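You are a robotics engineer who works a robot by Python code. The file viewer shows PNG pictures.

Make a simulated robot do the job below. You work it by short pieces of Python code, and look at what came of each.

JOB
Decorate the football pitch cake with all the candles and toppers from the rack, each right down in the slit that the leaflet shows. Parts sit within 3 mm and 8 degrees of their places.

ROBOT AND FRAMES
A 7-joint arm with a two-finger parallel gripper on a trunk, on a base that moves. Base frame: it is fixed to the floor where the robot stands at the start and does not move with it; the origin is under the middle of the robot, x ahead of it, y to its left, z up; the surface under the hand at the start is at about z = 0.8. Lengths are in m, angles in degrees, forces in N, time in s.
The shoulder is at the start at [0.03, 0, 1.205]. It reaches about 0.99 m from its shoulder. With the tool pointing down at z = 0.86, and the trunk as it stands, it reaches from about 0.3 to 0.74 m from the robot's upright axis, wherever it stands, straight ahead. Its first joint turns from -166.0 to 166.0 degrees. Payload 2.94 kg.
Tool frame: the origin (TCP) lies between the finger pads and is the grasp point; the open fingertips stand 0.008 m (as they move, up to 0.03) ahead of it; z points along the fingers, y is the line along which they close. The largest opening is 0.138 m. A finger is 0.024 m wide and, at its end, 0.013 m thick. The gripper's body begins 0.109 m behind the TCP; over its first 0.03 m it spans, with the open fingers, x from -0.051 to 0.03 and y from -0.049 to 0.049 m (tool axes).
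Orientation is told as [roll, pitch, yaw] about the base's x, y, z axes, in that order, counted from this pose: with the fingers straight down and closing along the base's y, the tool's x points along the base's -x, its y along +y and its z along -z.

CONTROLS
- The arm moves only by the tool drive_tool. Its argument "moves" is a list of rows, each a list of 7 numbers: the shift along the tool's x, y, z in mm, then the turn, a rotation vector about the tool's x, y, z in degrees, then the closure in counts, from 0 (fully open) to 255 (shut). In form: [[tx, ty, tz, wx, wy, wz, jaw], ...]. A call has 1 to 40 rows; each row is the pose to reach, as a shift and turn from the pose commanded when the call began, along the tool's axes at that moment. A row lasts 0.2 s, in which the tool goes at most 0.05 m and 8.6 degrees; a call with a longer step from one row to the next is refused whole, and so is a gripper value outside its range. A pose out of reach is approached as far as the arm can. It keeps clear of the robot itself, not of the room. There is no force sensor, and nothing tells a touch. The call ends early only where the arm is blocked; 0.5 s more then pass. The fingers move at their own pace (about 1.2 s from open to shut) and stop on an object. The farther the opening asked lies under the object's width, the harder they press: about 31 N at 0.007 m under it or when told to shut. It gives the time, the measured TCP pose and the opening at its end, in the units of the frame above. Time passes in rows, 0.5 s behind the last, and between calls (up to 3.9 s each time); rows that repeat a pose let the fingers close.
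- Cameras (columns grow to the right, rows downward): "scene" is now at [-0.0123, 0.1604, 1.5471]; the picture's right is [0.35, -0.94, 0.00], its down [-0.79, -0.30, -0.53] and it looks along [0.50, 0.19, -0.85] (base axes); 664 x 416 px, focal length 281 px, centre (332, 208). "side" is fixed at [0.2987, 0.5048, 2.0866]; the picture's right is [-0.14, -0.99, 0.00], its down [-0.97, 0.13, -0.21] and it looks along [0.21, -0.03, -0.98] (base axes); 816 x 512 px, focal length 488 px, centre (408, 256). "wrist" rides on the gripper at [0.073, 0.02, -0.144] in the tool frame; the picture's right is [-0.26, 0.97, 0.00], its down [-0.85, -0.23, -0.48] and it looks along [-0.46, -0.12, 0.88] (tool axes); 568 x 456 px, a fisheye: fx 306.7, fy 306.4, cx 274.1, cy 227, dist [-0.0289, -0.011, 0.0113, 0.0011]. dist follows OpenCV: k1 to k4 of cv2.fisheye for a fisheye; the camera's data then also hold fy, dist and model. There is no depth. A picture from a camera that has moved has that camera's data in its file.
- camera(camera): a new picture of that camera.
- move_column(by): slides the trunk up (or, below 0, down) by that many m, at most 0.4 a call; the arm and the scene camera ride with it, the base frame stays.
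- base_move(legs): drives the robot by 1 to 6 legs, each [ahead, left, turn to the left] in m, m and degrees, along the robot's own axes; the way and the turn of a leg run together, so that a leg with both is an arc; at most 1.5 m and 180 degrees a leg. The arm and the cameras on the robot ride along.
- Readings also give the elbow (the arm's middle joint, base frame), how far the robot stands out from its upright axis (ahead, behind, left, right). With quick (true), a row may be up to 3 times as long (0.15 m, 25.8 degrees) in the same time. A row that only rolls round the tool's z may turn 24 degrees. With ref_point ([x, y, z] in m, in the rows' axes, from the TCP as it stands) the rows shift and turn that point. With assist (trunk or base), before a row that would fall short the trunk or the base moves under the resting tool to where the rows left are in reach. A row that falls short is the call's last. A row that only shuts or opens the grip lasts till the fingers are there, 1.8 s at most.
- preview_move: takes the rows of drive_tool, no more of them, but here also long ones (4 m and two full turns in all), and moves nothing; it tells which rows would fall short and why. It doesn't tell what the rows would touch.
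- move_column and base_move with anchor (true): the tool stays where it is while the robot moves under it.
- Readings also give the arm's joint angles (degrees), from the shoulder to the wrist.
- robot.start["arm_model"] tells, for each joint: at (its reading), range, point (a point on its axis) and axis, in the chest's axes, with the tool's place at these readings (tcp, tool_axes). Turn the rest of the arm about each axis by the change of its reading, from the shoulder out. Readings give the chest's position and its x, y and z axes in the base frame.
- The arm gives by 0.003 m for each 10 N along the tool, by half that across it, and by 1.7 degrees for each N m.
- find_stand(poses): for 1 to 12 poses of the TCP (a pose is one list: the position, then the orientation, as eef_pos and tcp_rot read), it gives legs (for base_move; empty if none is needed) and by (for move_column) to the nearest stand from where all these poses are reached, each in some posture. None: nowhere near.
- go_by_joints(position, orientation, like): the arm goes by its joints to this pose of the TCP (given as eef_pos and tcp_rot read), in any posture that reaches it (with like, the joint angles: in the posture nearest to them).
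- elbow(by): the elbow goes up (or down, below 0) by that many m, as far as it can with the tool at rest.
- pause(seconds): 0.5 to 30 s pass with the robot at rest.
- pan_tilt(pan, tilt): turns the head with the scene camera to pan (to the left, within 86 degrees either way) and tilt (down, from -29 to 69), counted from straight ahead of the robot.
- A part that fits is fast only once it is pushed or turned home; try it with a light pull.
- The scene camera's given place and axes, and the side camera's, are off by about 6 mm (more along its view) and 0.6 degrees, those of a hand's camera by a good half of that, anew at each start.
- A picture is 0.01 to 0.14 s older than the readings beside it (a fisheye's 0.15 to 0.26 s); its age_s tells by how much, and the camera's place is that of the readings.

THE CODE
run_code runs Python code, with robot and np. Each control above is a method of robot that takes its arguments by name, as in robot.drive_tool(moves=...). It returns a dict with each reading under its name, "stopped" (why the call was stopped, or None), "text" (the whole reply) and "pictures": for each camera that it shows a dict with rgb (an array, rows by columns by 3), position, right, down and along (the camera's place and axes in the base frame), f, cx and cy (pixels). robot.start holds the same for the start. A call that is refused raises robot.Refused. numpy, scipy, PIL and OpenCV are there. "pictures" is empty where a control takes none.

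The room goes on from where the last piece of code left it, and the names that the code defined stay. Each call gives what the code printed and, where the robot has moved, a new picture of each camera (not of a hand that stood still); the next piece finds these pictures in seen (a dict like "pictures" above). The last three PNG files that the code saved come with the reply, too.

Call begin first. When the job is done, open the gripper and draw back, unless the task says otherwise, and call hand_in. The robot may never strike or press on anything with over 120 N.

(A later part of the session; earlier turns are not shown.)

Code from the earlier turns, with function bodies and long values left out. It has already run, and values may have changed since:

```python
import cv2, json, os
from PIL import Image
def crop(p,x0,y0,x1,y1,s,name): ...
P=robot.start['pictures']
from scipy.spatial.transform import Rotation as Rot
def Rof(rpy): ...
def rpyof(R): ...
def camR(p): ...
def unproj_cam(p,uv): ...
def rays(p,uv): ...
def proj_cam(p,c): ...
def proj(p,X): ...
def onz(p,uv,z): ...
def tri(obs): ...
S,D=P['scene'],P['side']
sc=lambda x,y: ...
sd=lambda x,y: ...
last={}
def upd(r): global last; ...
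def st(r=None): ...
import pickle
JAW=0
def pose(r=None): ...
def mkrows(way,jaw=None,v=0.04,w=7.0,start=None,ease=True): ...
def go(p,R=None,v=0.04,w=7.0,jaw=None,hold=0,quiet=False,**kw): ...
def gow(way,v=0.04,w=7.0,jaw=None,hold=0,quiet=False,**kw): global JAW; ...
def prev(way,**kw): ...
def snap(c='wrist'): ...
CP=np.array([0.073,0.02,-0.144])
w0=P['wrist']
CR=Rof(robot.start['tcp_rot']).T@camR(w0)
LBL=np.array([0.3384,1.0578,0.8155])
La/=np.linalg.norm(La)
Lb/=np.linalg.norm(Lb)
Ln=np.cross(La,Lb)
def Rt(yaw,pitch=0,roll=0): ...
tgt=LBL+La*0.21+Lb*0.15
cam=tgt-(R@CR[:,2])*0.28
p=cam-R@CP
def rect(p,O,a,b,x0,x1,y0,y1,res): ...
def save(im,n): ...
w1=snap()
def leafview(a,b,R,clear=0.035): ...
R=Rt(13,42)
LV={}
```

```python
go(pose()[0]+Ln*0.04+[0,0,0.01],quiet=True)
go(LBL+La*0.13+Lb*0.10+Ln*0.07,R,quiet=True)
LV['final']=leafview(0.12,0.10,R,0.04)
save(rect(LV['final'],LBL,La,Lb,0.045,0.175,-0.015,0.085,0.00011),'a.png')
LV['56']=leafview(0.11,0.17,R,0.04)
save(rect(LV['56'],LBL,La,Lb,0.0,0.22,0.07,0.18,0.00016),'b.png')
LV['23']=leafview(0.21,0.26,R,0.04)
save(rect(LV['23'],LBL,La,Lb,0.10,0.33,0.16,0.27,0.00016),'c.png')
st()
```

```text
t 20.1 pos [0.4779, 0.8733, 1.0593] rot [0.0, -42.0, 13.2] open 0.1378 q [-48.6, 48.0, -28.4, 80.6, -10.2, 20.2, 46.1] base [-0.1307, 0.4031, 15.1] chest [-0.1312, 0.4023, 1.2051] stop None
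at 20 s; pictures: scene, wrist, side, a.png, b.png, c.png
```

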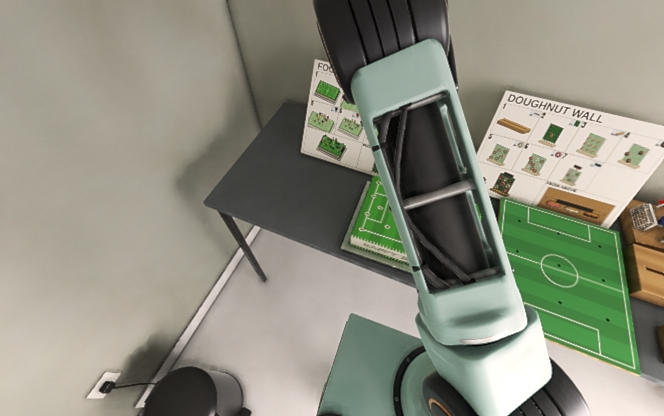

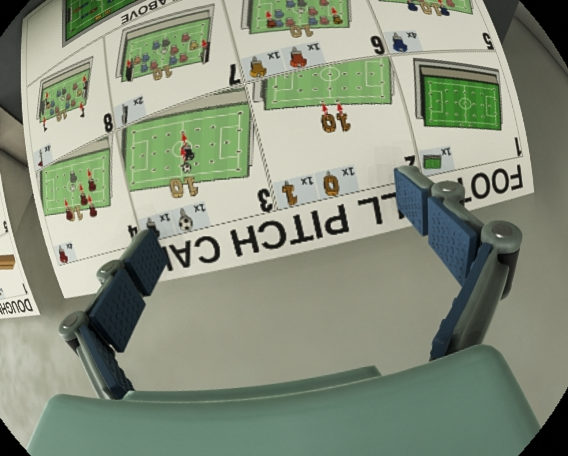

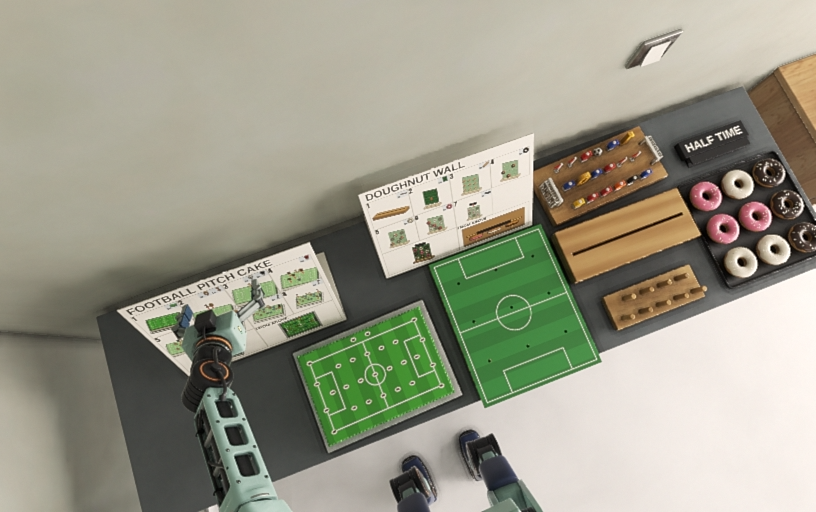

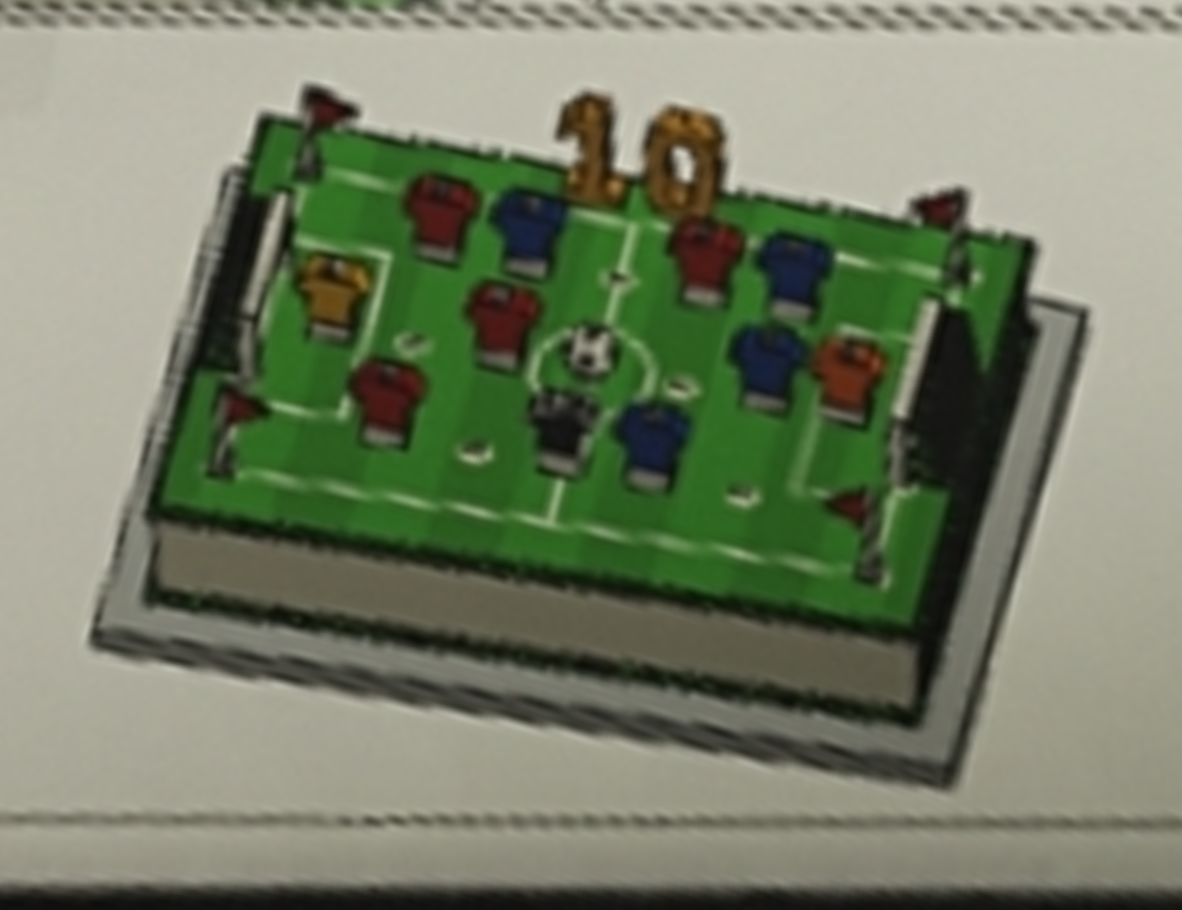

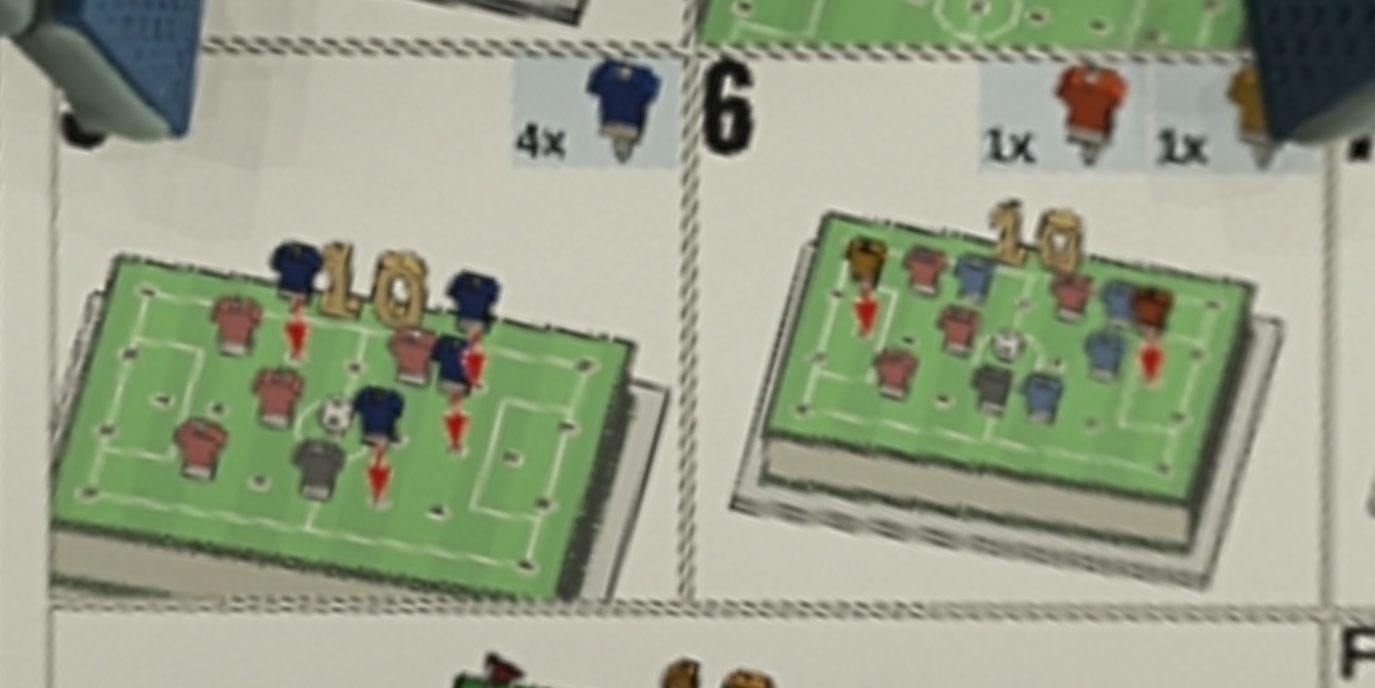

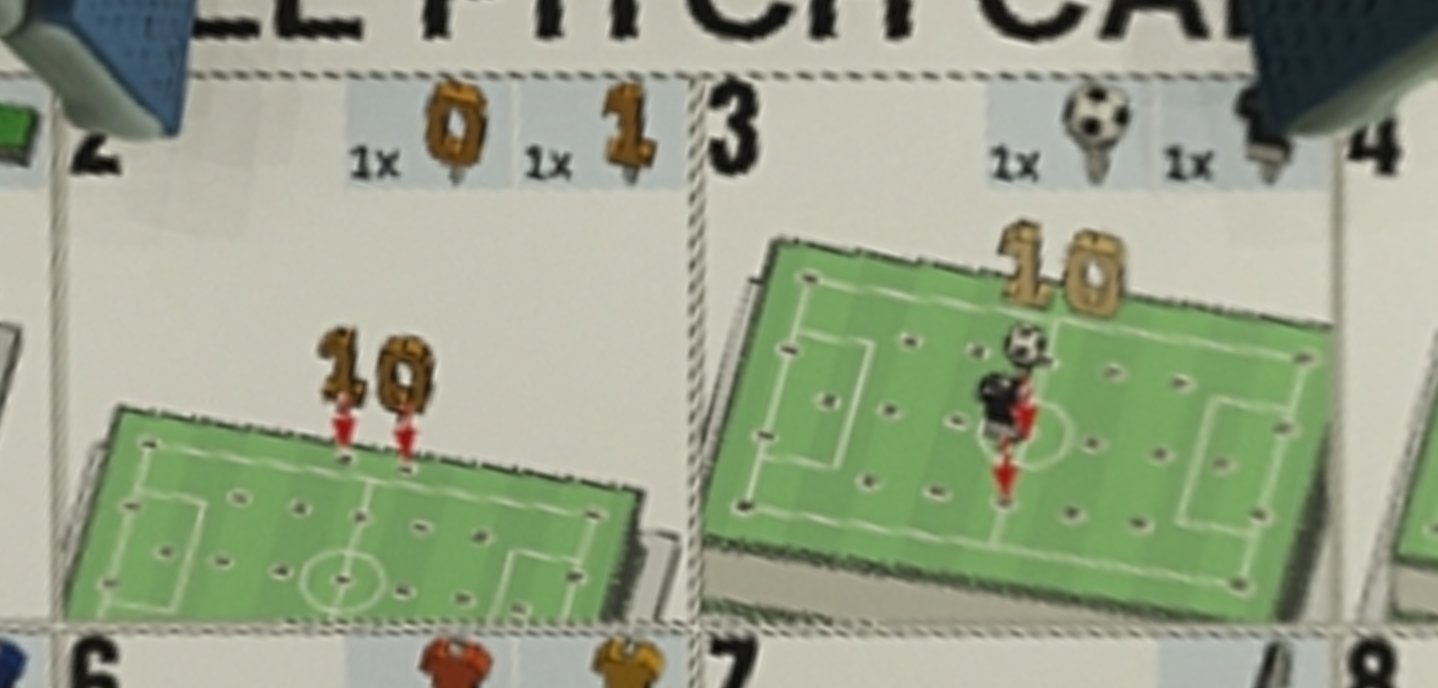

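```python
YAW=15.0
U=np.array([np.cos(np.radians(YAW)),np.sin(np.radians(YAW)),0]);V=np.array([-U[1],U[0],0]);Z=np.array([0,0,1.])
CC=np.array([0.2822,0.5884,0.875])
go(pose()[0]+Ln*0.06,quiet=True)
go(CC+Z*0.13,Rt(15))
CV=[snap()]
go(CC+Z*0.09,Rt(60)); CV.append(snap())
go(CC+Z*0.08,Rt(105)); CV.append(snap())
crop(CV[-1],120,40,460,340,3.5,'a.png')
```

```text
t 23.3 pos [0.2818, 0.588, 1.0052] rot [0.0, 0.2, 15.0] open 0.1378 q [-17.3, 23.4, -9.4, 116.6, 5.7, 40.6, 4.7] base [-0.1307, 0.4032, 15.1] chest [-0.1305, 0.4029, 1.205] stop None
t 25.1 pos [0.2825, 0.5891, 0.9649] rot [0.0, -0.1, 59.9] open 0.1378 q [-7.9, 27.9, 1.8, 117.7, -1.6, 34.4, -33.6] base [-0.1307, 0.4032, 15.1] chest [-0.1306, 0.4029, 1.205] stop None
t 26.9 pos [0.2821, 0.5878, 0.9565] rot [0.0, 0.1, 105.1] open 0.1378 q [1.5, 29.7, 13.0, 118.0, -11.9, 33.5, -69.9] base [-0.1307, 0.4032, 15.1] chest [-0.1306, 0.4029, 1.205] stop None
at 27 s; pictures: scene, wrist, side, a.png
```

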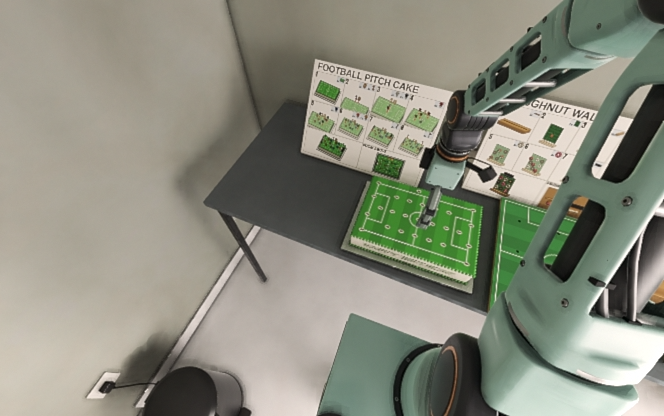

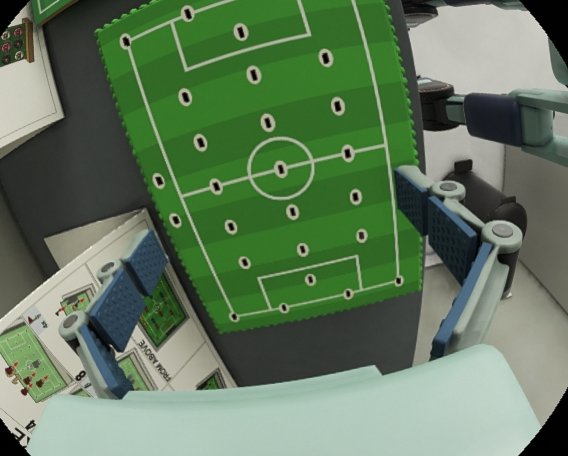

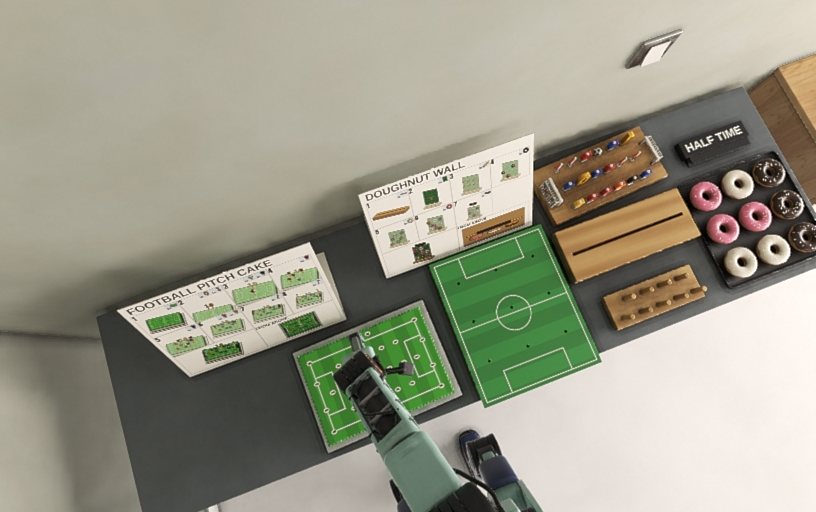

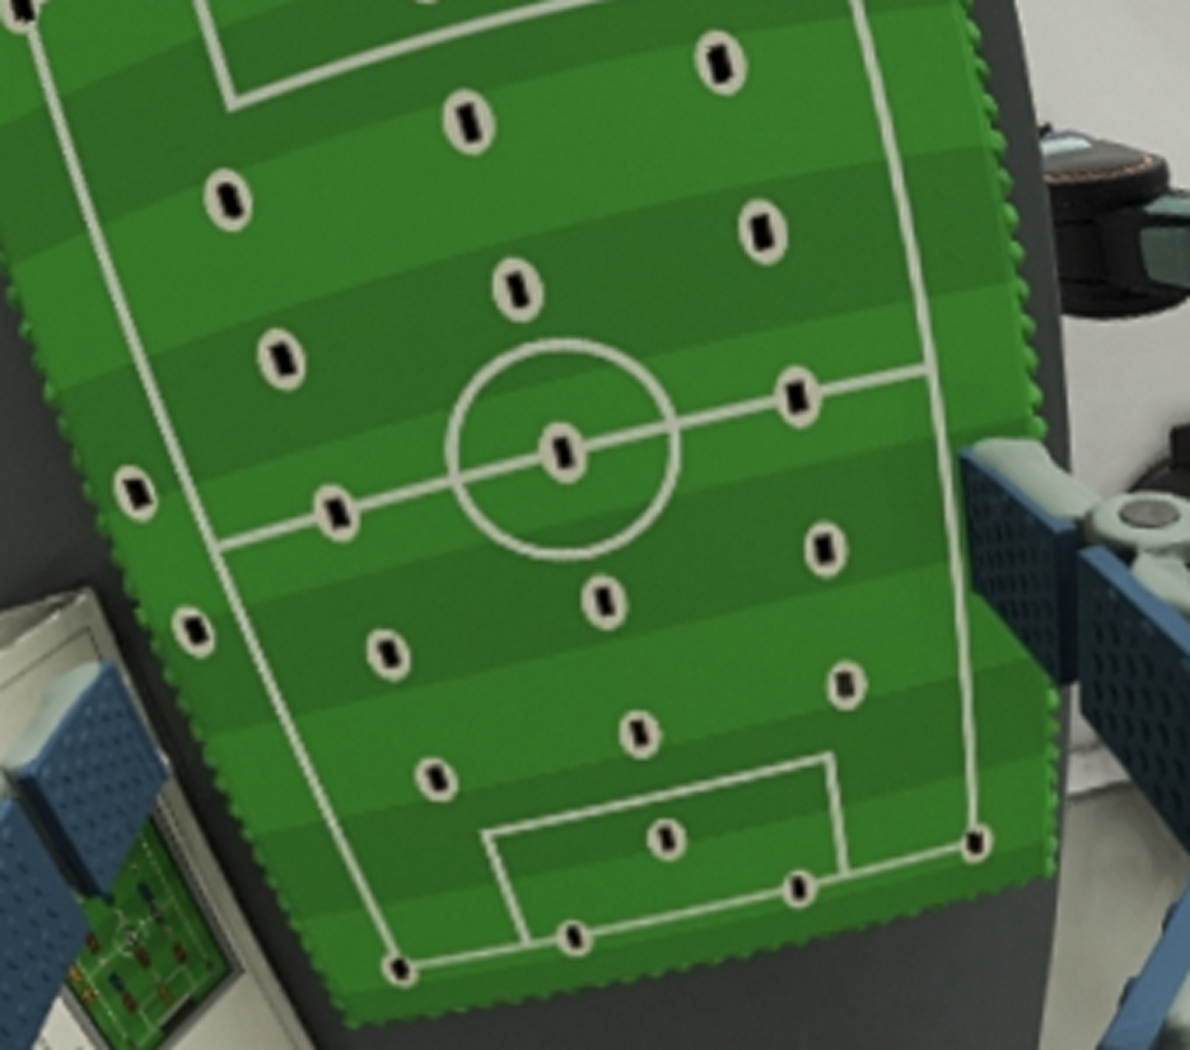

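```python
for du,dv,dz,yaw,pit,rol in [(0,0,0.045,105,0,0),(0,0.07,0.045,105,0,0),(0,-0.07,0.045,105,0,0),(-0.04,-0.03,0.06,105,12,0),(0.0,0.0,0.06,105,-12,0),(0.0,0.0,0.07,105,0,12),(0,0,0.14,105,0,0),(0,0,0.05,60,0,0),(0.02,0,0.05,15,0,0),(0,0,0.05,-30,0,0),(0,0,0.05,-75,0,0),(0,-0.07,0.045,-75,0,0),(0,0.05,0.045,-75,0,0),(0,0,0.13,-75,0,0)]:
    go(CC+U*du+V*dv+Z*dz,Rt(yaw,pit,rol),hold=1); CV.append(snap())
pickle.dump(CV,open('CV.pkl','wb'))
```

```text
t 27.6 pos [0.2829, 0.5882, 0.9199] rot [0.1, 0.1, 105.0] open 0.1378 q [-1.1, 34.4, 9.9, 117.9, -12.0, 28.6, -69.6] base [-0.1308, 0.4031, 15.1] chest [-0.1322, 0.4013, 1.2049] stop None
t 28.6 pos [0.2654, 0.656, 0.9211] rot [0.0, 0.3, 105.0] open 0.1378 q [-10.4, 35.9, 9.8, 114.5, -11.9, 30.7, -60.8] base [-0.1307, 0.4031, 15.1] chest [-0.1321, 0.4029, 1.2045] stop None
!! short [ 3.1173 -0.9148  3.7   ] None time_s: 29.9
t 29.9 pos [0.2972, 0.5217, 0.9163] rot [0.0, -0.3, 105.1] open 0.1378 q [9.9, 33.9, 11.3, 120.1, -13.2, 27.0, -78.3] base [-0.1307, 0.4032, 15.1] chest [-0.1323, 0.4034, 1.2045] stop None
t 30.8 pos [0.2529, 0.5487, 0.9354] rot [-0.4, -12.0, 105.3] open 0.1378 q [25.5, 30.9, 25.9, 127.2, -2.4, 24.7, -90.3] base [-0.1307, 0.4032, 15.1] chest [-0.1321, 0.4032, 1.2045] stop None
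t 32.1 pos [0.2836, 0.59, 0.9349] rot [0.6, 12.1, 104.5] open 0.1378 q [-14.5, 34.3, 2.7, 114.7, -21.7, 37.3, -54.2] base [-0.1307, 0.4031, 15.1] chest [-0.1321, 0.4029, 1.2046] stop None
t 33.3 pos [0.2814, 0.5869, 0.9444] rot [11.7, -0.2, 105.4] open 0.1378 q [2.6, 37.4, 13.5, 107.0, -8.1, 48.3, -74.8] base [-0.1307, 0.4032, 15.1] chest [-0.1323, 0.4031, 1.2045] stop None
t 34.3 pos [0.2812, 0.5879, 1.0161] rot [-0.3, 0.1, 105.0] open 0.1378 q [2.9, 22.2, 14.4, 116.9, -8.2, 41.7, -72.8] base [-0.1307, 0.4032, 15.1] chest [-0.1323, 0.4032, 1.2045] stop None
t 36.4 pos [0.2826, 0.5885, 0.925] rot [0.1, 0.1, 59.9] open 0.1378 q [-7.6, 33.2, 2.0, 118.1, -2.3, 28.9, -33.0] base [-0.1307, 0.4031, 15.1] chest [-0.1322, 0.4029, 1.2045] stop None
t 38.2 pos [0.3009, 0.5938, 0.9256] rot [0.1, 0.3, 15.1] open 0.1378 q [-16.9, 35.4, -9.8, 114.1, 11.4, 31.5, -0.5] base [-0.1307, 0.4032, 15.1] chest [-0.1322, 0.403, 1.2048] stop None
t 40.0 pos [0.2823, 0.5891, 0.924] rot [0.2, -0.1, -30.2] open 0.1378 q [-26.8, 34.9, -20.6, 118.3, 23.3, 30.5, 34.9] base [-0.1307, 0.4032, 15.1] chest [-0.1321, 0.4031, 1.2048] stop None
t 41.7 pos [0.282, 0.5884, 0.9252] rot [0.1, 0.1, -75.1] open 0.1378 q [-35.2, 37.2, -31.0, 118.3, 34.6, 33.4, 70.2] base [-0.1307, 0.4032, 15.1] chest [-0.1323, 0.4032, 1.2048] stop None
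t 42.6 pos [0.3001, 0.5212, 0.9217] rot [-0.4, -0.2, -74.8] open 0.1378 q [-26.3, 37.6, -31.4, 119.2, 35.3, 33.0, 59.9] base [-0.1307, 0.4032, 15.1] chest [-0.1323, 0.4033, 1.205] stop None
t 43.8 pos [0.2686, 0.6363, 0.9179] rot [0.0, -0.2, -74.9] open 0.1378 q [-41.7, 39.6, -31.1, 115.9, 35.6, 34.0, 76.5] base [-0.1307, 0.4031, 15.1] chest [-0.1321, 0.4029, 1.205] stop None
t 44.8 pos [0.2826, 0.5889, 1.0038] rot [0.2, -0.1, -74.9] open 0.1378 q [-42.3, 28.3, -39.6, 117.0, 26.2, 43.4, 77.1] base [-0.1307, 0.4032, 15.1] chest [-0.1308, 0.4023, 1.2062] stop None
at 45 s; pictures: scene, wrist, side
```

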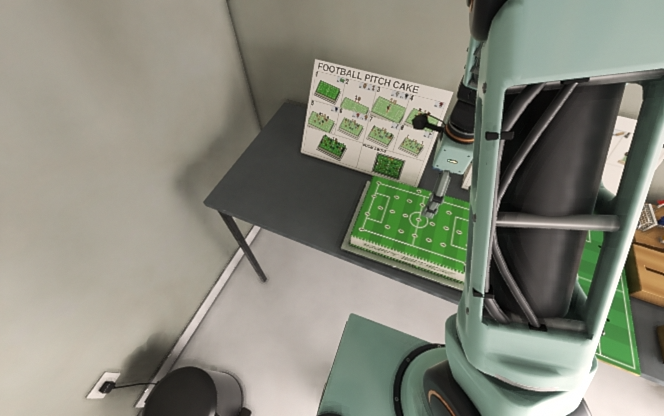

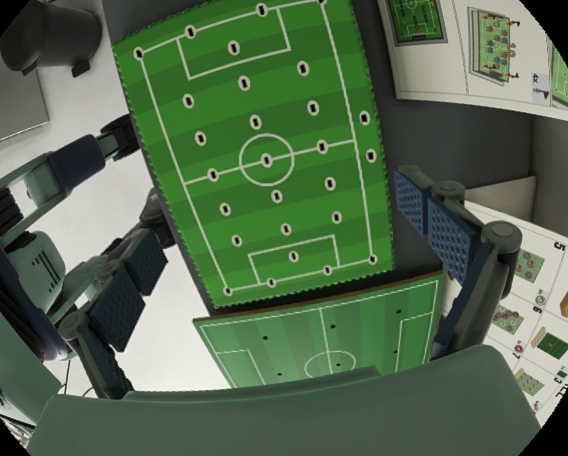

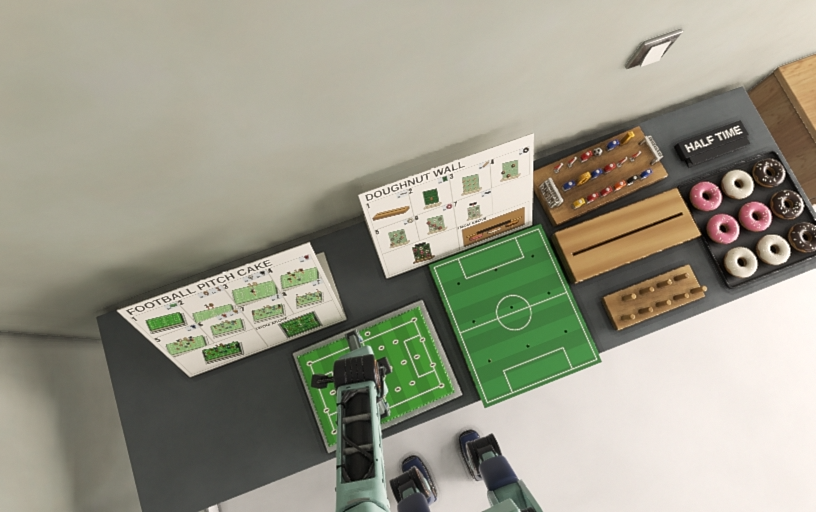

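```python
from scipy.optimize import least_squares
from scipy import ndimage as ndi
SL={}
for c in range(-2,3):
    for rn,b in [('F',0.052),('M',0),('N',-0.052)]: SL[f'{rn}{c}']=(c*0.037,b)
SL.update({'M-3':(-0.107,0),'M3':(0.107,0),'cFL':(-.136,.085),'cFR':(.136,.085),'cNL':(-.136,-.085),'cNR':(.136,-.085),
 'gFL':(-.136,.032),'gNL':(-.136,-.032),'gFR':(.136,.032),'gNR':(.136,-.032),'k1':(-.018,.097),'k0':(.018,.097)})
names=list(SL)
def detect_slits(p):
    im=p['rgb'].astype(float); g=im.max(2); red=im[...,0]
    bg=ndi.grey_closing(red,size=(15,15))
    m=(im[...,1]<np.maximum(45,0.38*bg))&(bg>110)&(im[...,1]<im[...,0]+12)
    lab,n=ndi.label(m); out=[]
    for i,sl in enumerate(ndi.find_objects(lab),1):
        mm=lab==i; A=mm.sum()
        if A<6 or A>400: continue
        ring=ndi.binary_dilation(mm,iterations=2)&~ndi.binary_dilation(mm,iterations=1)
        if np.median(red[ring])<105 or np.percentile(red[ring],15)<70: continue
        reg=ndi.binary_dilation(mm,iterations=1)
        hi=np.percentile(im[...,1][ring],60); lo=np.percentile(im[...,1][mm],40)
        w=np.clip((hi-im[...,1])/(hi-lo),0,1)*reg
        cy,cx=ndi.center_of_mass(w); out.append((cx,cy,w.sum()))
    return np.array(out)
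def cakeX(ab,c=CC,yaw=YAW):
    ab=np.atleast_2d(ab); y=np.radians(yaw)
    u=np.array([np.cos(y),np.sin(y),0]); r=np.array([u[1],-u[0],0])
    return c+ab[:,:1]*r+ab[:,1:2]*u+(ab[:,2:3]*Z if ab.shape[1]>2 else 0)
AB=np.array([SL[n] for n in names])
obs=[]
for k,p in enumerate(CV):
    d=detect_slits(p); uv=proj(p,cakeX(AB,CC+[0,0,0.0]))
    # global shift then nearest
    dd=np.linalg.norm(uv[:,None]-d[None,:,:2],axis=2); j=dd.argmin(1); ok=dd.min(1)<14
    sh=np.median(d[j[ok],:2]-uv[ok],0)
    dd=np.linalg.norm((uv+sh)[:,None]-d[None,:,:2],axis=2); j=dd.argmin(1); ok=dd.min(1)<8
    print(k,len(d),ok.sum(),sh)
    for i in np.where(ok)[0]: obs.append((k,i,*d[j[i],:2]))
obs=np.array(obs)
print([ (k,(p['tcp'][1].T@(p['position']-p['tcp'][0])).round(4)) for k,p in enumerate(CV)][:5])
```

```text
0 57 26 [-6.8963 -6.7572]
1 35 25 [ 0.6119 -8.0158]
2 37 25 [ 4.7234 -5.8272]
3 31 24 [ 3.5311 -7.6804]
4 30 20 [ 4.4403 -8.1499]
5 32 27 [ 4.4459 -5.2465]
6 34 25 [ 4.0418 -7.0068]
7 38 26 [ 2.9266 -4.4922]
8 30 24 [ 3.1264 -5.9004]
9 43 26 [ 4.6497 -5.767 ]
10 30 24 [-1.5897 -8.1636]
11 36 25 [-9.1801 -7.4598]
12 36 22 [-10.2998  -0.5732]
13 32 23 [-9.8546  3.2388]
14 32 20 [-7.0521  4.3582]
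15 32 26 [-8.1052  6.0042]
16 42 27 [-4.7567  2.1378]
[(0, array([ 0.0716,  0.0189, -0.1435])), (1, array([ 0.0722,  0.0195, -0.1448])), (2, array([ 0.0734,  0.0191, -0.1439])), (3, array([ 0.0737,  0.0184, -0.1427])), (4, array([ 0.0733,  0.0205, -0.1412]))]
at 45 s; pictures: none, as the robot has not moved
```

```python
def corr(p,h):
    q=dict(p); R=camR(p); R2=R@Rot.from_rotvec(h[3:6]).as_matrix()
    q['position']=p['position']+R@h[:3]; q['right'],q['down'],q['along']=R2.T
    return q
def fromtcp(p):
    q=dict(p); t,R=p['tcp']; q['position']=t+R@CP; q['right'],q['down'],q['along']=(R@CR).T; return q
ki=obs[:,0].astype(int); ii=obs[:,1].astype(int)
def res1(x,views):
    h=x[:6]; c=x[6:9]; ab=x[9:].reshape(-1,2); X=cakeX(ab,c)
    out=[]
    for k,p in enumerate(views):
        m=ki==k; out.append((proj(corr(p,h),X[ii[m]])-obs[m,2:]).ravel())
    out.append((ab-AB).mean(0)*1e4)
    return np.concatenate(out)
for nm,views in [('tcp',[fromtcp(p) for p in CV]),('cam',CV)]:
    s=least_squares(res1,np.r_[np.zeros(6),CC,AB.ravel()],args=(views,),loss='soft_l1',f_scale=0.5,x_scale=1e-3)
    r=s.fun[:-2].reshape(-1,2); print(nm,np.sqrt((r**2).mean()),s.x[:3]*1000,np.degrees(s.x[3:6]),s.x[6:9])
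    print(np.array([[*r[ki==k].mean(0),*r[ki==k].std(0)] for k in range(len(CV))]).round(2))
for n,a in zip(names,s.x[9:].reshape(-1,2)): print(n,(a*1000).round(1))
```

```text
tcp 1.1620073674275184 [ 1.1911 -1.8661  7.5708] [-0.0565 -0.1172 -0.2775] [0.2769 0.585  0.8707]
[[ 1.59  1.15  0.23  0.26]
 [-0.67  0.06  0.15  0.34]
 [-0.86  0.23  0.72  0.5 ]
 [-0.42  0.19  0.37  0.55]
 [ 2.09 -0.5   0.44  0.37]
 [-0.07  0.56  0.27  0.31]
 [-0.33 -0.9   0.24  0.19]
 [ 1.82 -1.4   0.28  0.21]
 [ 0.27  1.22  0.2   0.3 ]
 [-0.38 -0.32  0.39  0.33]
 [ 0.03 -0.23  0.26  0.36]
 [ 0.57 -0.05  0.39  0.53]
 [-1.18  0.16  0.49  0.44]
 [ 0.34  0.32  3.66  2.35]
 [-1.7   0.01  0.38  0.51]
 [ 0.29 -0.66  0.2   0.47]
 [ 0.09 -0.05  0.37  0.84]]
cam 1.2047118329787505 [ 3.2652 -3.388   8.1879] [-0.1724 -0.5121 -0.4241] [0.2776 0.5838 0.8686]
[[ 1.77  1.05  0.18  0.49]
 [-1.35 -0.42  0.42  0.39]
 [ 0.13 -0.26  0.89  0.67]
 [ 1.4   0.41  0.4   0.49]
 [ 0.11 -0.12  0.49  0.5 ]
 [-0.59  0.47  0.27  0.39]
 [-1.05  0.15  0.35  0.38]
 [ 2.1  -0.64  0.66  0.5 ]
 [-0.5  -0.72  0.21  0.37]
 [-0.29  0.15  0.19  0.18]
 [-0.01 -0.99  0.32  0.36]
 [ 0.92 -0.11  0.65  0.58]
 [ 0.53 -0.49  0.37  0.38]
 [ 1.62  1.15  3.22  2.07]
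 [-1.41  0.55  0.39  0.36]
 [ 0.37 -0.96  0.55  1.13]
 [-0.47  0.98  0.39  1.  ]]
F-2 [-73.8  52.4]
M-2 [-73.9   0.4]
N-2 [-73.8 -51.6]
F-1 [-36.9  52.4]
M-1 [-37.1   0.2]
N-1 [-37.1 -51.9]
F0 [-0.  52.1]
M0 [-0.2  0. ]
N0 [ -0.2 -52.1]
F1 [37. 52.]
M1 [36.9 -0.2]
N1 [ 36.9 -52.3]
F2 [74.  51.9]
M2 [74.  -0.3]
N2 [ 73.8 -52.5]
M-3 [-107.8    0.5]
M3 [107.9  -0.5]
cFL [-136.1   84.7]
cFR [136.  84.]
cNL [-135.5  -83.6]
cNR [135.8 -84.8]
gFL [-135.7   32.6]
gNL [-135.7  -31.3]
gFR [135.9  31.7]
gNR [135.6 -32.8]
k1 [-18.3  96.4]
k0 [18.5 96.4]
at 45 s; pictures: none, as the robot has not moved
```

```python
SL.update({'M-3':(-0.108,0),'M3':(0.108,0),'cFL':(-.136,.084),'cFR':(.136,.084),'cNL':(-.136,-.084),'cNR':(.136,-.084),'k1':(-.0185,.0965),'k0':(.0185,.0965)})
AB=np.array([SL[n] for n in names]); AB3=np.c_[AB,np.zeros(len(AB))]
# cake frame: x=right, y=far, z=up
def cakeR(yaw): return Rot.from_euler('z',yaw-90,degrees=True).as_matrix()
def pnp(p,X,uv,R,t,fs=0.4):
    # camera pose (R,t) in object frame
    def f(x):
        Rr=R@Rot.from_rotvec(x[3:]).as_matrix(); return (proj_cam(p,(X-(t+x[:3]))@Rr)-uv).ravel()
    s=least_squares(f,np.zeros(6),loss='cauchy',f_scale=fs,x_scale=1e-3)
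    return R@Rot.from_rotvec(s.x[3:]).as_matrix(),t+s.x[:3],s.fun.reshape(-1,2)
c0=np.array([0.2769,0.585,0.8707]);Rc=cakeR(14.8)
PN=[]
for k,p in enumerate(CV):
    m=ki==k; q=corr(p,s.x[:6]) if False else p
    R_,t_,r=pnp(p,AB3[ii[m]],obs[m,2:],Rc.T@camR(p),Rc.T@(p['position']-c0),fs=3)
    R_,t_,r=pnp(p,AB3[ii[m]],obs[m,2:],R_,t_)
    PN.append((R_,t_)); print(k,m.sum(),np.median(np.abs(r),0).round(2),np.abs(r).max().round(2),(t_*1000).round(1))
def he(x,mode):
    Rc=Rot.from_rotvec(x[9:12]).as_matrix()@cakeR(15); out=[]
    for p,(R_,t_) in zip(CV,PN):
        Rw=Rc@R_; tw=Rc@t_+x[6:9]
        Rtool=Rw@(CR@Rot.from_rotvec(x[3:6]).as_matrix()).T; ttool=tw-Rtool@(CP+x[:3])
        if mode=='tcp': t,R=p['tcp']
        else: R=camR(p)@CR.T; t=p['position']-R@CP
        out.append(np.r_[(ttool-t)*1000/0.7,Rot.from_matrix(Rtool@R.T).as_rotvec(degrees=True)/0.15])
    return np.array(out).ravel()
for mode in ['tcp','cam']:
    s2=least_squares(he,np.r_[np.zeros(6),c0,0,0,0],args=(mode,),x_scale=1e-3)
    r=s2.fun.reshape(-1,6)*[.7,.7,.7,.15,.15,.15]
    sd_=np.sqrt(np.diag(np.linalg.inv(s2.jac.T@s2.jac)))
    print(mode,'dCP',s2.x[:3]*1000,'dR',np.degrees(s2.x[3:6]),'cake',s2.x[6:9],np.degrees(s2.x[9:]),'\n rms',r.std(0),'\n sd',sd_[:3]*1000,np.degrees(sd_[3:6]))
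    print(r.round(2))
```

```text
0 26 [0.03 0.06] 0.32 [-23.  -63.8 271.5]
1 25 [0.09 0.11] 0.31 [ 32.4 -56.8 232.3]
2 25 [0.15 0.09] 0.49 [ 67.7 -14.1 222.3]
3 24 [0.21 0.09] 1.45 [ 67.7 -12.8 185.9]
4 20 [0.23 0.1 ] 0.39 [ -3.2 -14.6 187.2]
5 27 [0.18 0.1 ] 0.43 [138.3 -17.1 182.9]
6 25 [0.17 0.09] 0.44 [126.2 -53.7 184.8]
7 26 [0.18 0.06] 0.38 [ 36.3 -13.2 213.2]
8 24 [0.18 0.1 ] 0.43 [ 69.1  13.8 212.7]
9 26 [0.14 0.11] 0.37 [ 68.5 -16.1 281.2]
10 24 [0.1  0.14] 0.32 [ 32.4 -56.8 192.7]
11 25 [0.06 0.11] 1.32 [-22.  -43.9 192.4]
12 22 [0.13 0.08] 0.3 [-66.2 -30.3 191.1]
13 23 [0.19 0.07] 0.48 [-72.8  22.8 192.3]
14 20 [0.17 0.07] 0.64 [ -2.5  24.9 187.2]
15 26 [0.13 0.09] 0.48 [-124.3   24.9  184. ]
16 27 [0.1  0.06] 2.72 [-71.3  25.  272.3]
tcp dCP [-3.0883 -0.0843  5.9974] dR [ 0.2378  0.0079 -0.2572] cake [0.2771 0.585  0.8714] [ 0.0354  0.0761 -0.0471] 
 rms [0.6854 0.6723 0.7827 0.1725 0.1092 0.5145] 
 sd [0.2245 0.3526 1.9839] [0.0392 0.1195 0.2125]
[[ 0.96  1.32 -0.15  0.03 -0.28 -0.05]
 [ 0.72 -0.19  0.66 -0.16  0.11 -0.27]
 [ 0.86  0.55 -0.94  0.04 -0.02 -0.48]
 [ 0.47  0.35 -0.86 -0.    0.05 -0.11]
 [-1.32 -0.05 -0.97 -0.09 -0.06 -0.18]
 [ 0.24 -0.64  0.64  0.34 -0.03 -0.04]
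 [ 0.1  -0.67  0.22 -0.09 -0.02 -0.24]
 [-1.33 -1.14 -0.18 -0.11 -0.07 -0.08]
 [ 0.05  0.63  0.84  0.08  0.12 -0.13]
 [ 0.65 -0.25 -1.31  0.21 -0.04 -0.21]
 [-0.07  0.02  0.56 -0.25  0.2  -0.23]
 [ 0.14  0.36 -0.22  0.07  0.07  0.15]
 [-0.64 -0.44  0.69 -0.15  0.08  0.09]
 [-0.02  0.13  0.38 -0.06 -0.    1.98]
 [-1.05 -0.45 -1.06  0.18 -0.05 -0.08]
 [ 0.18  1.29  0.13 -0.27 -0.17 -0.06]
 [ 0.06 -0.82  1.54  0.29 -0.03 -0.07]]
cam dCP [-2.438   0.1266  6.4421] dR [ 0.192   0.1447 -0.3473] cake [0.2776 0.5839 0.8703] [ 0.0506  0.0768 -0.0399] 
 rms [0.7416 0.8166 0.9105 0.1608 0.1327 0.4841] 
 sd [0.2242 0.3528 1.9839] [0.0392 0.1194 0.2125]
[[ 0.69  0.82 -0.17  0.03 -0.32 -0.12]
 [ 1.14 -1.08 -0.65 -0.07  0.03 -0.28]
 [ 0.28  0.29 -1.45  0.05  0.06 -0.5 ]
 [-0.99  0.25 -0.2   0.04  0.16 -0.11]
 [-0.53 -0.29  1.04 -0.19 -0.04 -0.11]
 [ 0.5  -0.17  0.19  0.26  0.   -0.16]
 [ 0.75  0.2   0.67 -0.05 -0.03 -0.2 ]
 [-1.43 -0.55 -1.22 -0.03 -0.01 -0.1 ]
 [ 0.21 -0.59 -0.74  0.03  0.05 -0.16]
 [ 0.57  0.04  0.51  0.17 -0.23 -0.06]
 [-0.18 -0.23 -0.53 -0.27  0.28 -0.14]
 [ 0.07  1.02 -0.7  -0.17  0.11  0.27]
 [ 0.04  0.4  -0.4   0.02  0.03  0.13]
 [ 0.85 -0.43  0.29 -0.11 -0.02  1.84]
 [-0.7  -0.43 -0.13  0.22 -0.03 -0.1 ]
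 [ 0.07  2.2   1.21 -0.3  -0.1  -0.06]
 [-1.33 -1.44  2.27  0.21 -0.06 -0.17]]
at 45 s; pictures: none, as the robot has not moved
```

```python
keep=[k for k in range(len(CV)) if k not in (13,)]
CV0,PN0=CV,PN; CV=[CV0[k] for k in keep]; PN=[PN0[k] for k in keep]
def he2(x): return np.r_[he(x,'tcp'),he(x,'cam')]
s2=least_squares(he2,np.r_[np.zeros(6),c0,0,0,0],x_scale=1e-3,loss='soft_l1',f_scale=1.5)
print('dCP',s2.x[:3]*1000,'dR',np.degrees(s2.x[3:6]),'cake',s2.x[6:9],np.degrees(s2.x[9:]))
CP2=CP+s2.x[:3]; CR2=CR@Rot.from_rotvec(s2.x[3:6]).as_matrix(); CAKE=s2.x[6:9].copy(); CYAW=15+np.degrees(s2.x[11])
print(tri([(S,(352,310)),(D,(580,433))]))
UV=lambda X:np.array([np.dot(X[:2],U[:2]),np.dot(X[:2],V[:2])])
def XY(u,v,z): return U*u+V*v+Z*z
print('cake',UV(CAKE),'rack',[UV(x) for x in onz(D,[(533,171),(639,126),(668,175),(557,224)],0.83)])
print('leaf2 right edge',UV(np.array([0.7788,0.1409])),UV(np.array([0.6128,0.1169])),'wall',[UV(x) for x in onz(D,[(742,87),(97,316)],0.8)])
def stand(u,v,via=None):
    x,y,h=last['robot x, y, heading']; legs=[]; hh=np.radians(h)
    Rb=np.array([[np.cos(hh),np.sin(hh)],[-np.sin(hh),np.cos(hh)]]); cur=np.array([x,y])
    for uu,vv in (via or [])+[(u,v)]:
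        t=XY(uu,vv,0)[:2]; d=Rb@(t-cur); cur=t; legs.append([float(d[0]),float(d[1]),0.0])
    if abs(h-YAW)>1.5: legs.append([0,0,float(YAW-h)])
    r=upd(robot.base_move(legs=legs)); print('stand',UV(np.array(r['robot x, y, heading'])),r['robot x, y, heading'][2],r['stopped']); return r
b=UV(np.array(last['robot x, y, heading']))
go(XY(b[0]+0.48,b[1],1.08),Rt(15))
go(XY(b[0]+0.48,b[1],1.08),Rt(105),jaw=150)
stand(0.04,-0.27,via=[(-0.02,-0.27)])
```

```text
dCP [-2.8884 -0.0062  6.3936] dR [ 0.241   0.034  -0.2259] cake [0.2774 0.5845 0.8707] [ 0.028   0.0797 -0.0133]
(array([0.1096, 0.168 , 1.013 ]), [array([-0.4,  0.1]), array([ 0.2, -0.3])])
cake [0.4192 0.4928] rack [array([ 0.7609, -0.1048]), array([ 0.7667, -0.4372]), array([ 0.6073, -0.4403]), array([ 0.6001, -0.0979])]
leaf2 right edge [ 0.7887 -0.0655] [ 0.6222 -0.0457] wall [array([ 0.7679, -0.7945]), array([0.8474, 1.1171])]
t 47.9 pos [0.3337, 0.5265, 1.0813] rot [0.6, -0.1, 14.7] open 0.1378 q [-19.9, 20.3, -24.9, 107.7, 11.0, 54.2, -9.4] base [-0.1307, 0.4032, 15.1] chest [-0.1311, 0.4019, 1.2057] stop None
t 50.9 pos [0.3312, 0.5265, 1.081] rot [0.2, 0.3, 105.1] open 0.0571 q [-5.4, 19.2, -6.9, 107.6, 2.6, 53.6, -92.4] base [-0.1307, 0.4032, 15.1] chest [-0.131, 0.4019, 1.2057] stop None
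stand [ 0.0424 -0.2694] 15.2 None
at 58 s; pictures: scene, wrist, side
```

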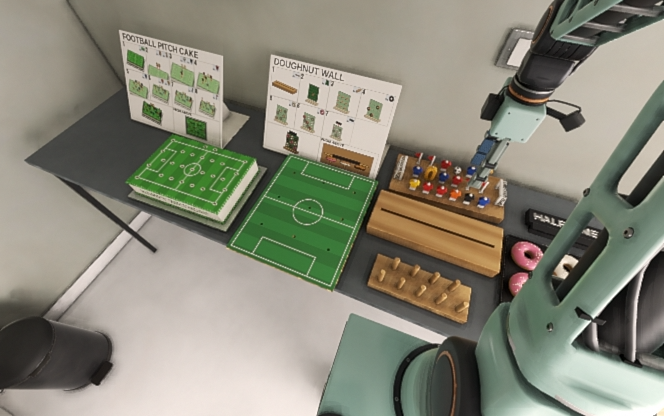

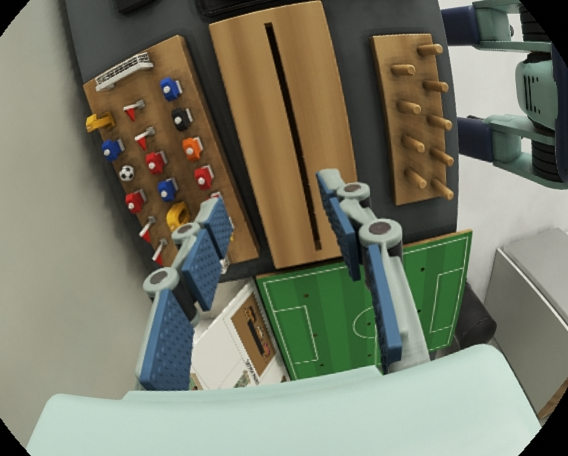

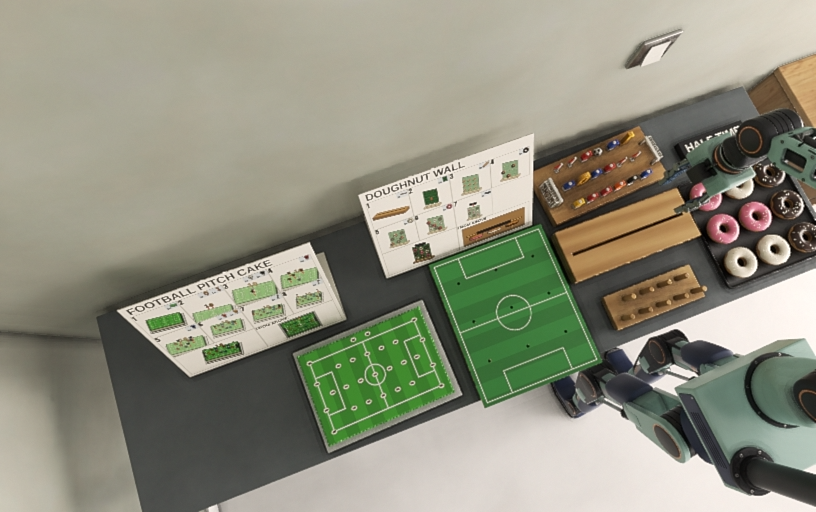

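```python
S2=seen['scene'];
X,e=tri([(S,(583,14)),(D,(682,30))]);print('switch',UV(X),X[2],e)
X,e=tri([(S,(524,49)),(D,(626,69))]);print('switch',UV(X),X[2],e)
def fixcam(p):
    """camera pose from both readings with calibrated mounting"""
    q=dict(p); t1,R1=p['tcp']; R2=camR(p)@CR.T; t2=p['position']-R2@CP
    R=R1@Rot.from_rotvec(Rot.from_matrix(R1.T@R2).as_rotvec()/2).as_matrix(); t=(t1+t2)/2
    return setcam(q,t,R)
def setcam(p,t,R):
    q=dict(p); q['position']=t+R@CP2; q['right'],q['down'],q['along']=(R@CR2).T; q['tool']=(t,R); return q
def look(wait=0.5):
    if wait: upd(robot.pause(seconds=wait))
    return fixcam(snap())
go(XY(0.55,-0.27,1.02),Rt(15),jaw=0)
RV=[]
go(XY(0.64,-0.27,0.93),Rt(15,25)); RV.append(look())
crop(RV[-1],60,60,500,300,3,'a.png')
```

```text
switch [ 0.8034 -0.3423] 1.2382062955210025 [array([-1.1,  0.4]), array([ 1.1, -0.4])]
switch [ 0.8049 -0.259 ] 1.1537658892200953 [array([-0.8,  0.3]), array([ 0.8, -0.4])]
t 61.3 pos [0.6024, -0.1185, 1.0211] rot [0.0, -0.1, 15.1] open 0.138 q [-17.2, 29.5, -22.1, 105.2, 14.6, 47.9, -12.2] base [0.111, -0.2491, 15.2] chest [0.1096, -0.2486, 1.2036] stop None
t 62.6 pos [0.6864, -0.0948, 0.9277] rot [0.1, -24.9, 15.0] open 0.138 q [-2.7, 38.7, -3.7, 112.1, 27.4, 4.9, -26.3] base [0.111, -0.2491, 15.2] chest [0.1093, -0.2486, 1.2036] stop None
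at 63 s; pictures: scene, wrist, side, a.png
```

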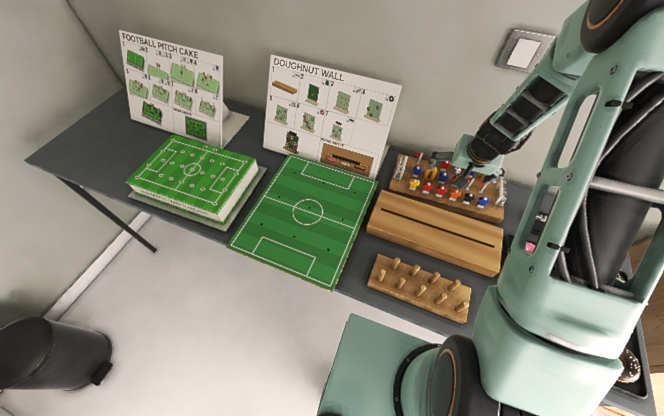

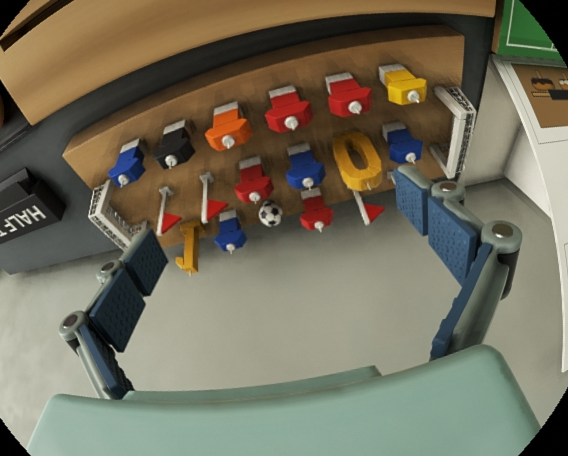

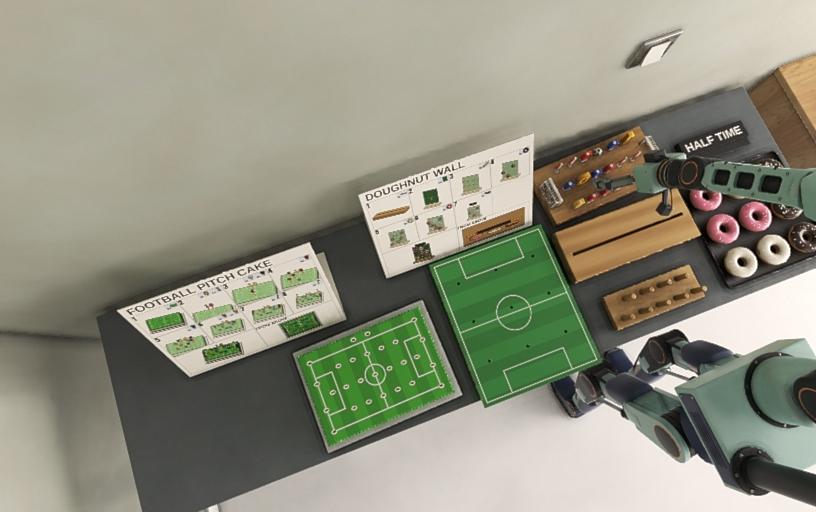

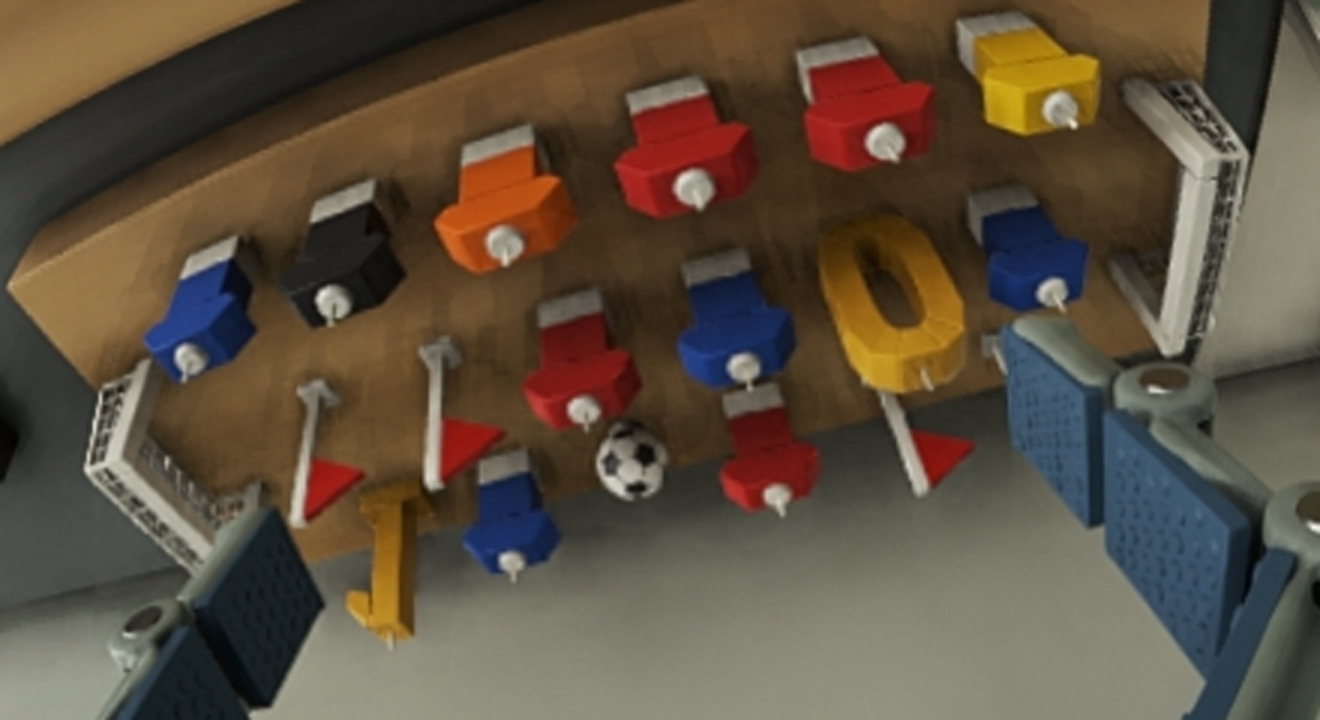

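```python
print(last['stands out'])
go(XY(0.64,-0.34,0.925),Rt(15,15)); RV.append(look())
go(XY(0.68,-0.34,0.925),Rt(15,0)); RV.append(look()); print(last['stands out'])
go(XY(0.68,-0.27,0.925),Rt(15,0)); RV.append(look())
go(XY(0.67,-0.22,0.925),Rt(15,0)); RV.append(look())
crop(RV[-3],100,20,480,300,3,'a.png')
crop(RV[-1],100,20,480,300,3,'b.png')
go(XY(0.60,-0.27,1.0),Rt(15,20))
go(XY(0.62,-0.27,1.2),Rt(15,60)); WV=[look()]
go(XY(0.62,-0.37,1.2),Rt(15,60)); WV.append(look())
save(np.hstack([w['rgb'] for w in WV]),'c.png')
```

```text
[0.611, 0.283, 0.283, 0.283]
t 63.9 pos [0.7061, -0.1645, 0.927] rot [-0.1, -14.7, 15.2] open 0.138 q [-0.9, 42.8, -12.2, 101.0, 25.2, 24.1, -29.0] base [0.111, -0.2491, 15.2] chest [0.1104, -0.2497, 1.2041] stop None
t 65.4 pos [0.7449, -0.1516, 0.9242] rot [0.3, 0.1, 15.1] open 0.138 q [-3.8, 56.6, -18.5, 72.5, 19.3, 54.1, -18.2] base [0.111, -0.2491, 15.2] chest [0.1104, -0.2497, 1.2041] stop None
[0.689, 0.283, 0.283, 0.283]
t 66.7 pos [0.7252, -0.0846, 0.9252] rot [0.0, -0.1, 15.0] open 0.138 q [-10.4, 55.6, -18.2, 74.3, 18.9, 52.9, -11.6] base [0.111, -0.2491, 15.2] chest [0.1106, -0.2498, 1.2041] stop None
t 67.9 pos [0.7049, -0.0387, 0.9258] rot [-0.3, 0.3, 14.6] open 0.138 q [-15.3, 55.0, -18.2, 75.5, 18.6, 52.7, -6.4] base [0.111, -0.2491, 15.2] chest [0.1104, -0.2494, 1.2041] stop None
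t 69.5 pos [0.6493, -0.1052, 0.999] rot [-0.1, -20.7, 15.1] open 0.138 q [-12.0, 27.3, -14.5, 116.2, 21.7, 17.6, -19.3] base [0.111, -0.2491, 15.2] chest [0.1095, -0.2487, 1.2038] stop None
t 71.3 pos [0.6705, -0.101, 1.1989] rot [-0.5, -59.5, 15.5] open 0.138 q [29.3, 2.4, 29.3, 133.6, 1.9, -15.3, -3.1] base [0.1111, -0.2491, 15.2] chest [0.1102, -0.2498, 1.2047] stop None
t 72.9 pos [0.6954, -0.1957, 1.2011] rot [0.2, -60.0, 14.8] open 0.138 q [44.0, 4.4, 27.0, 131.5, -45.1, -19.4, 33.2] base [0.111, -0.2491, 15.2] chest [0.1102, -0.2496, 1.2047] stop None
at 73 s; pictures: scene, wrist, side, a.png, b.png, c.png
```

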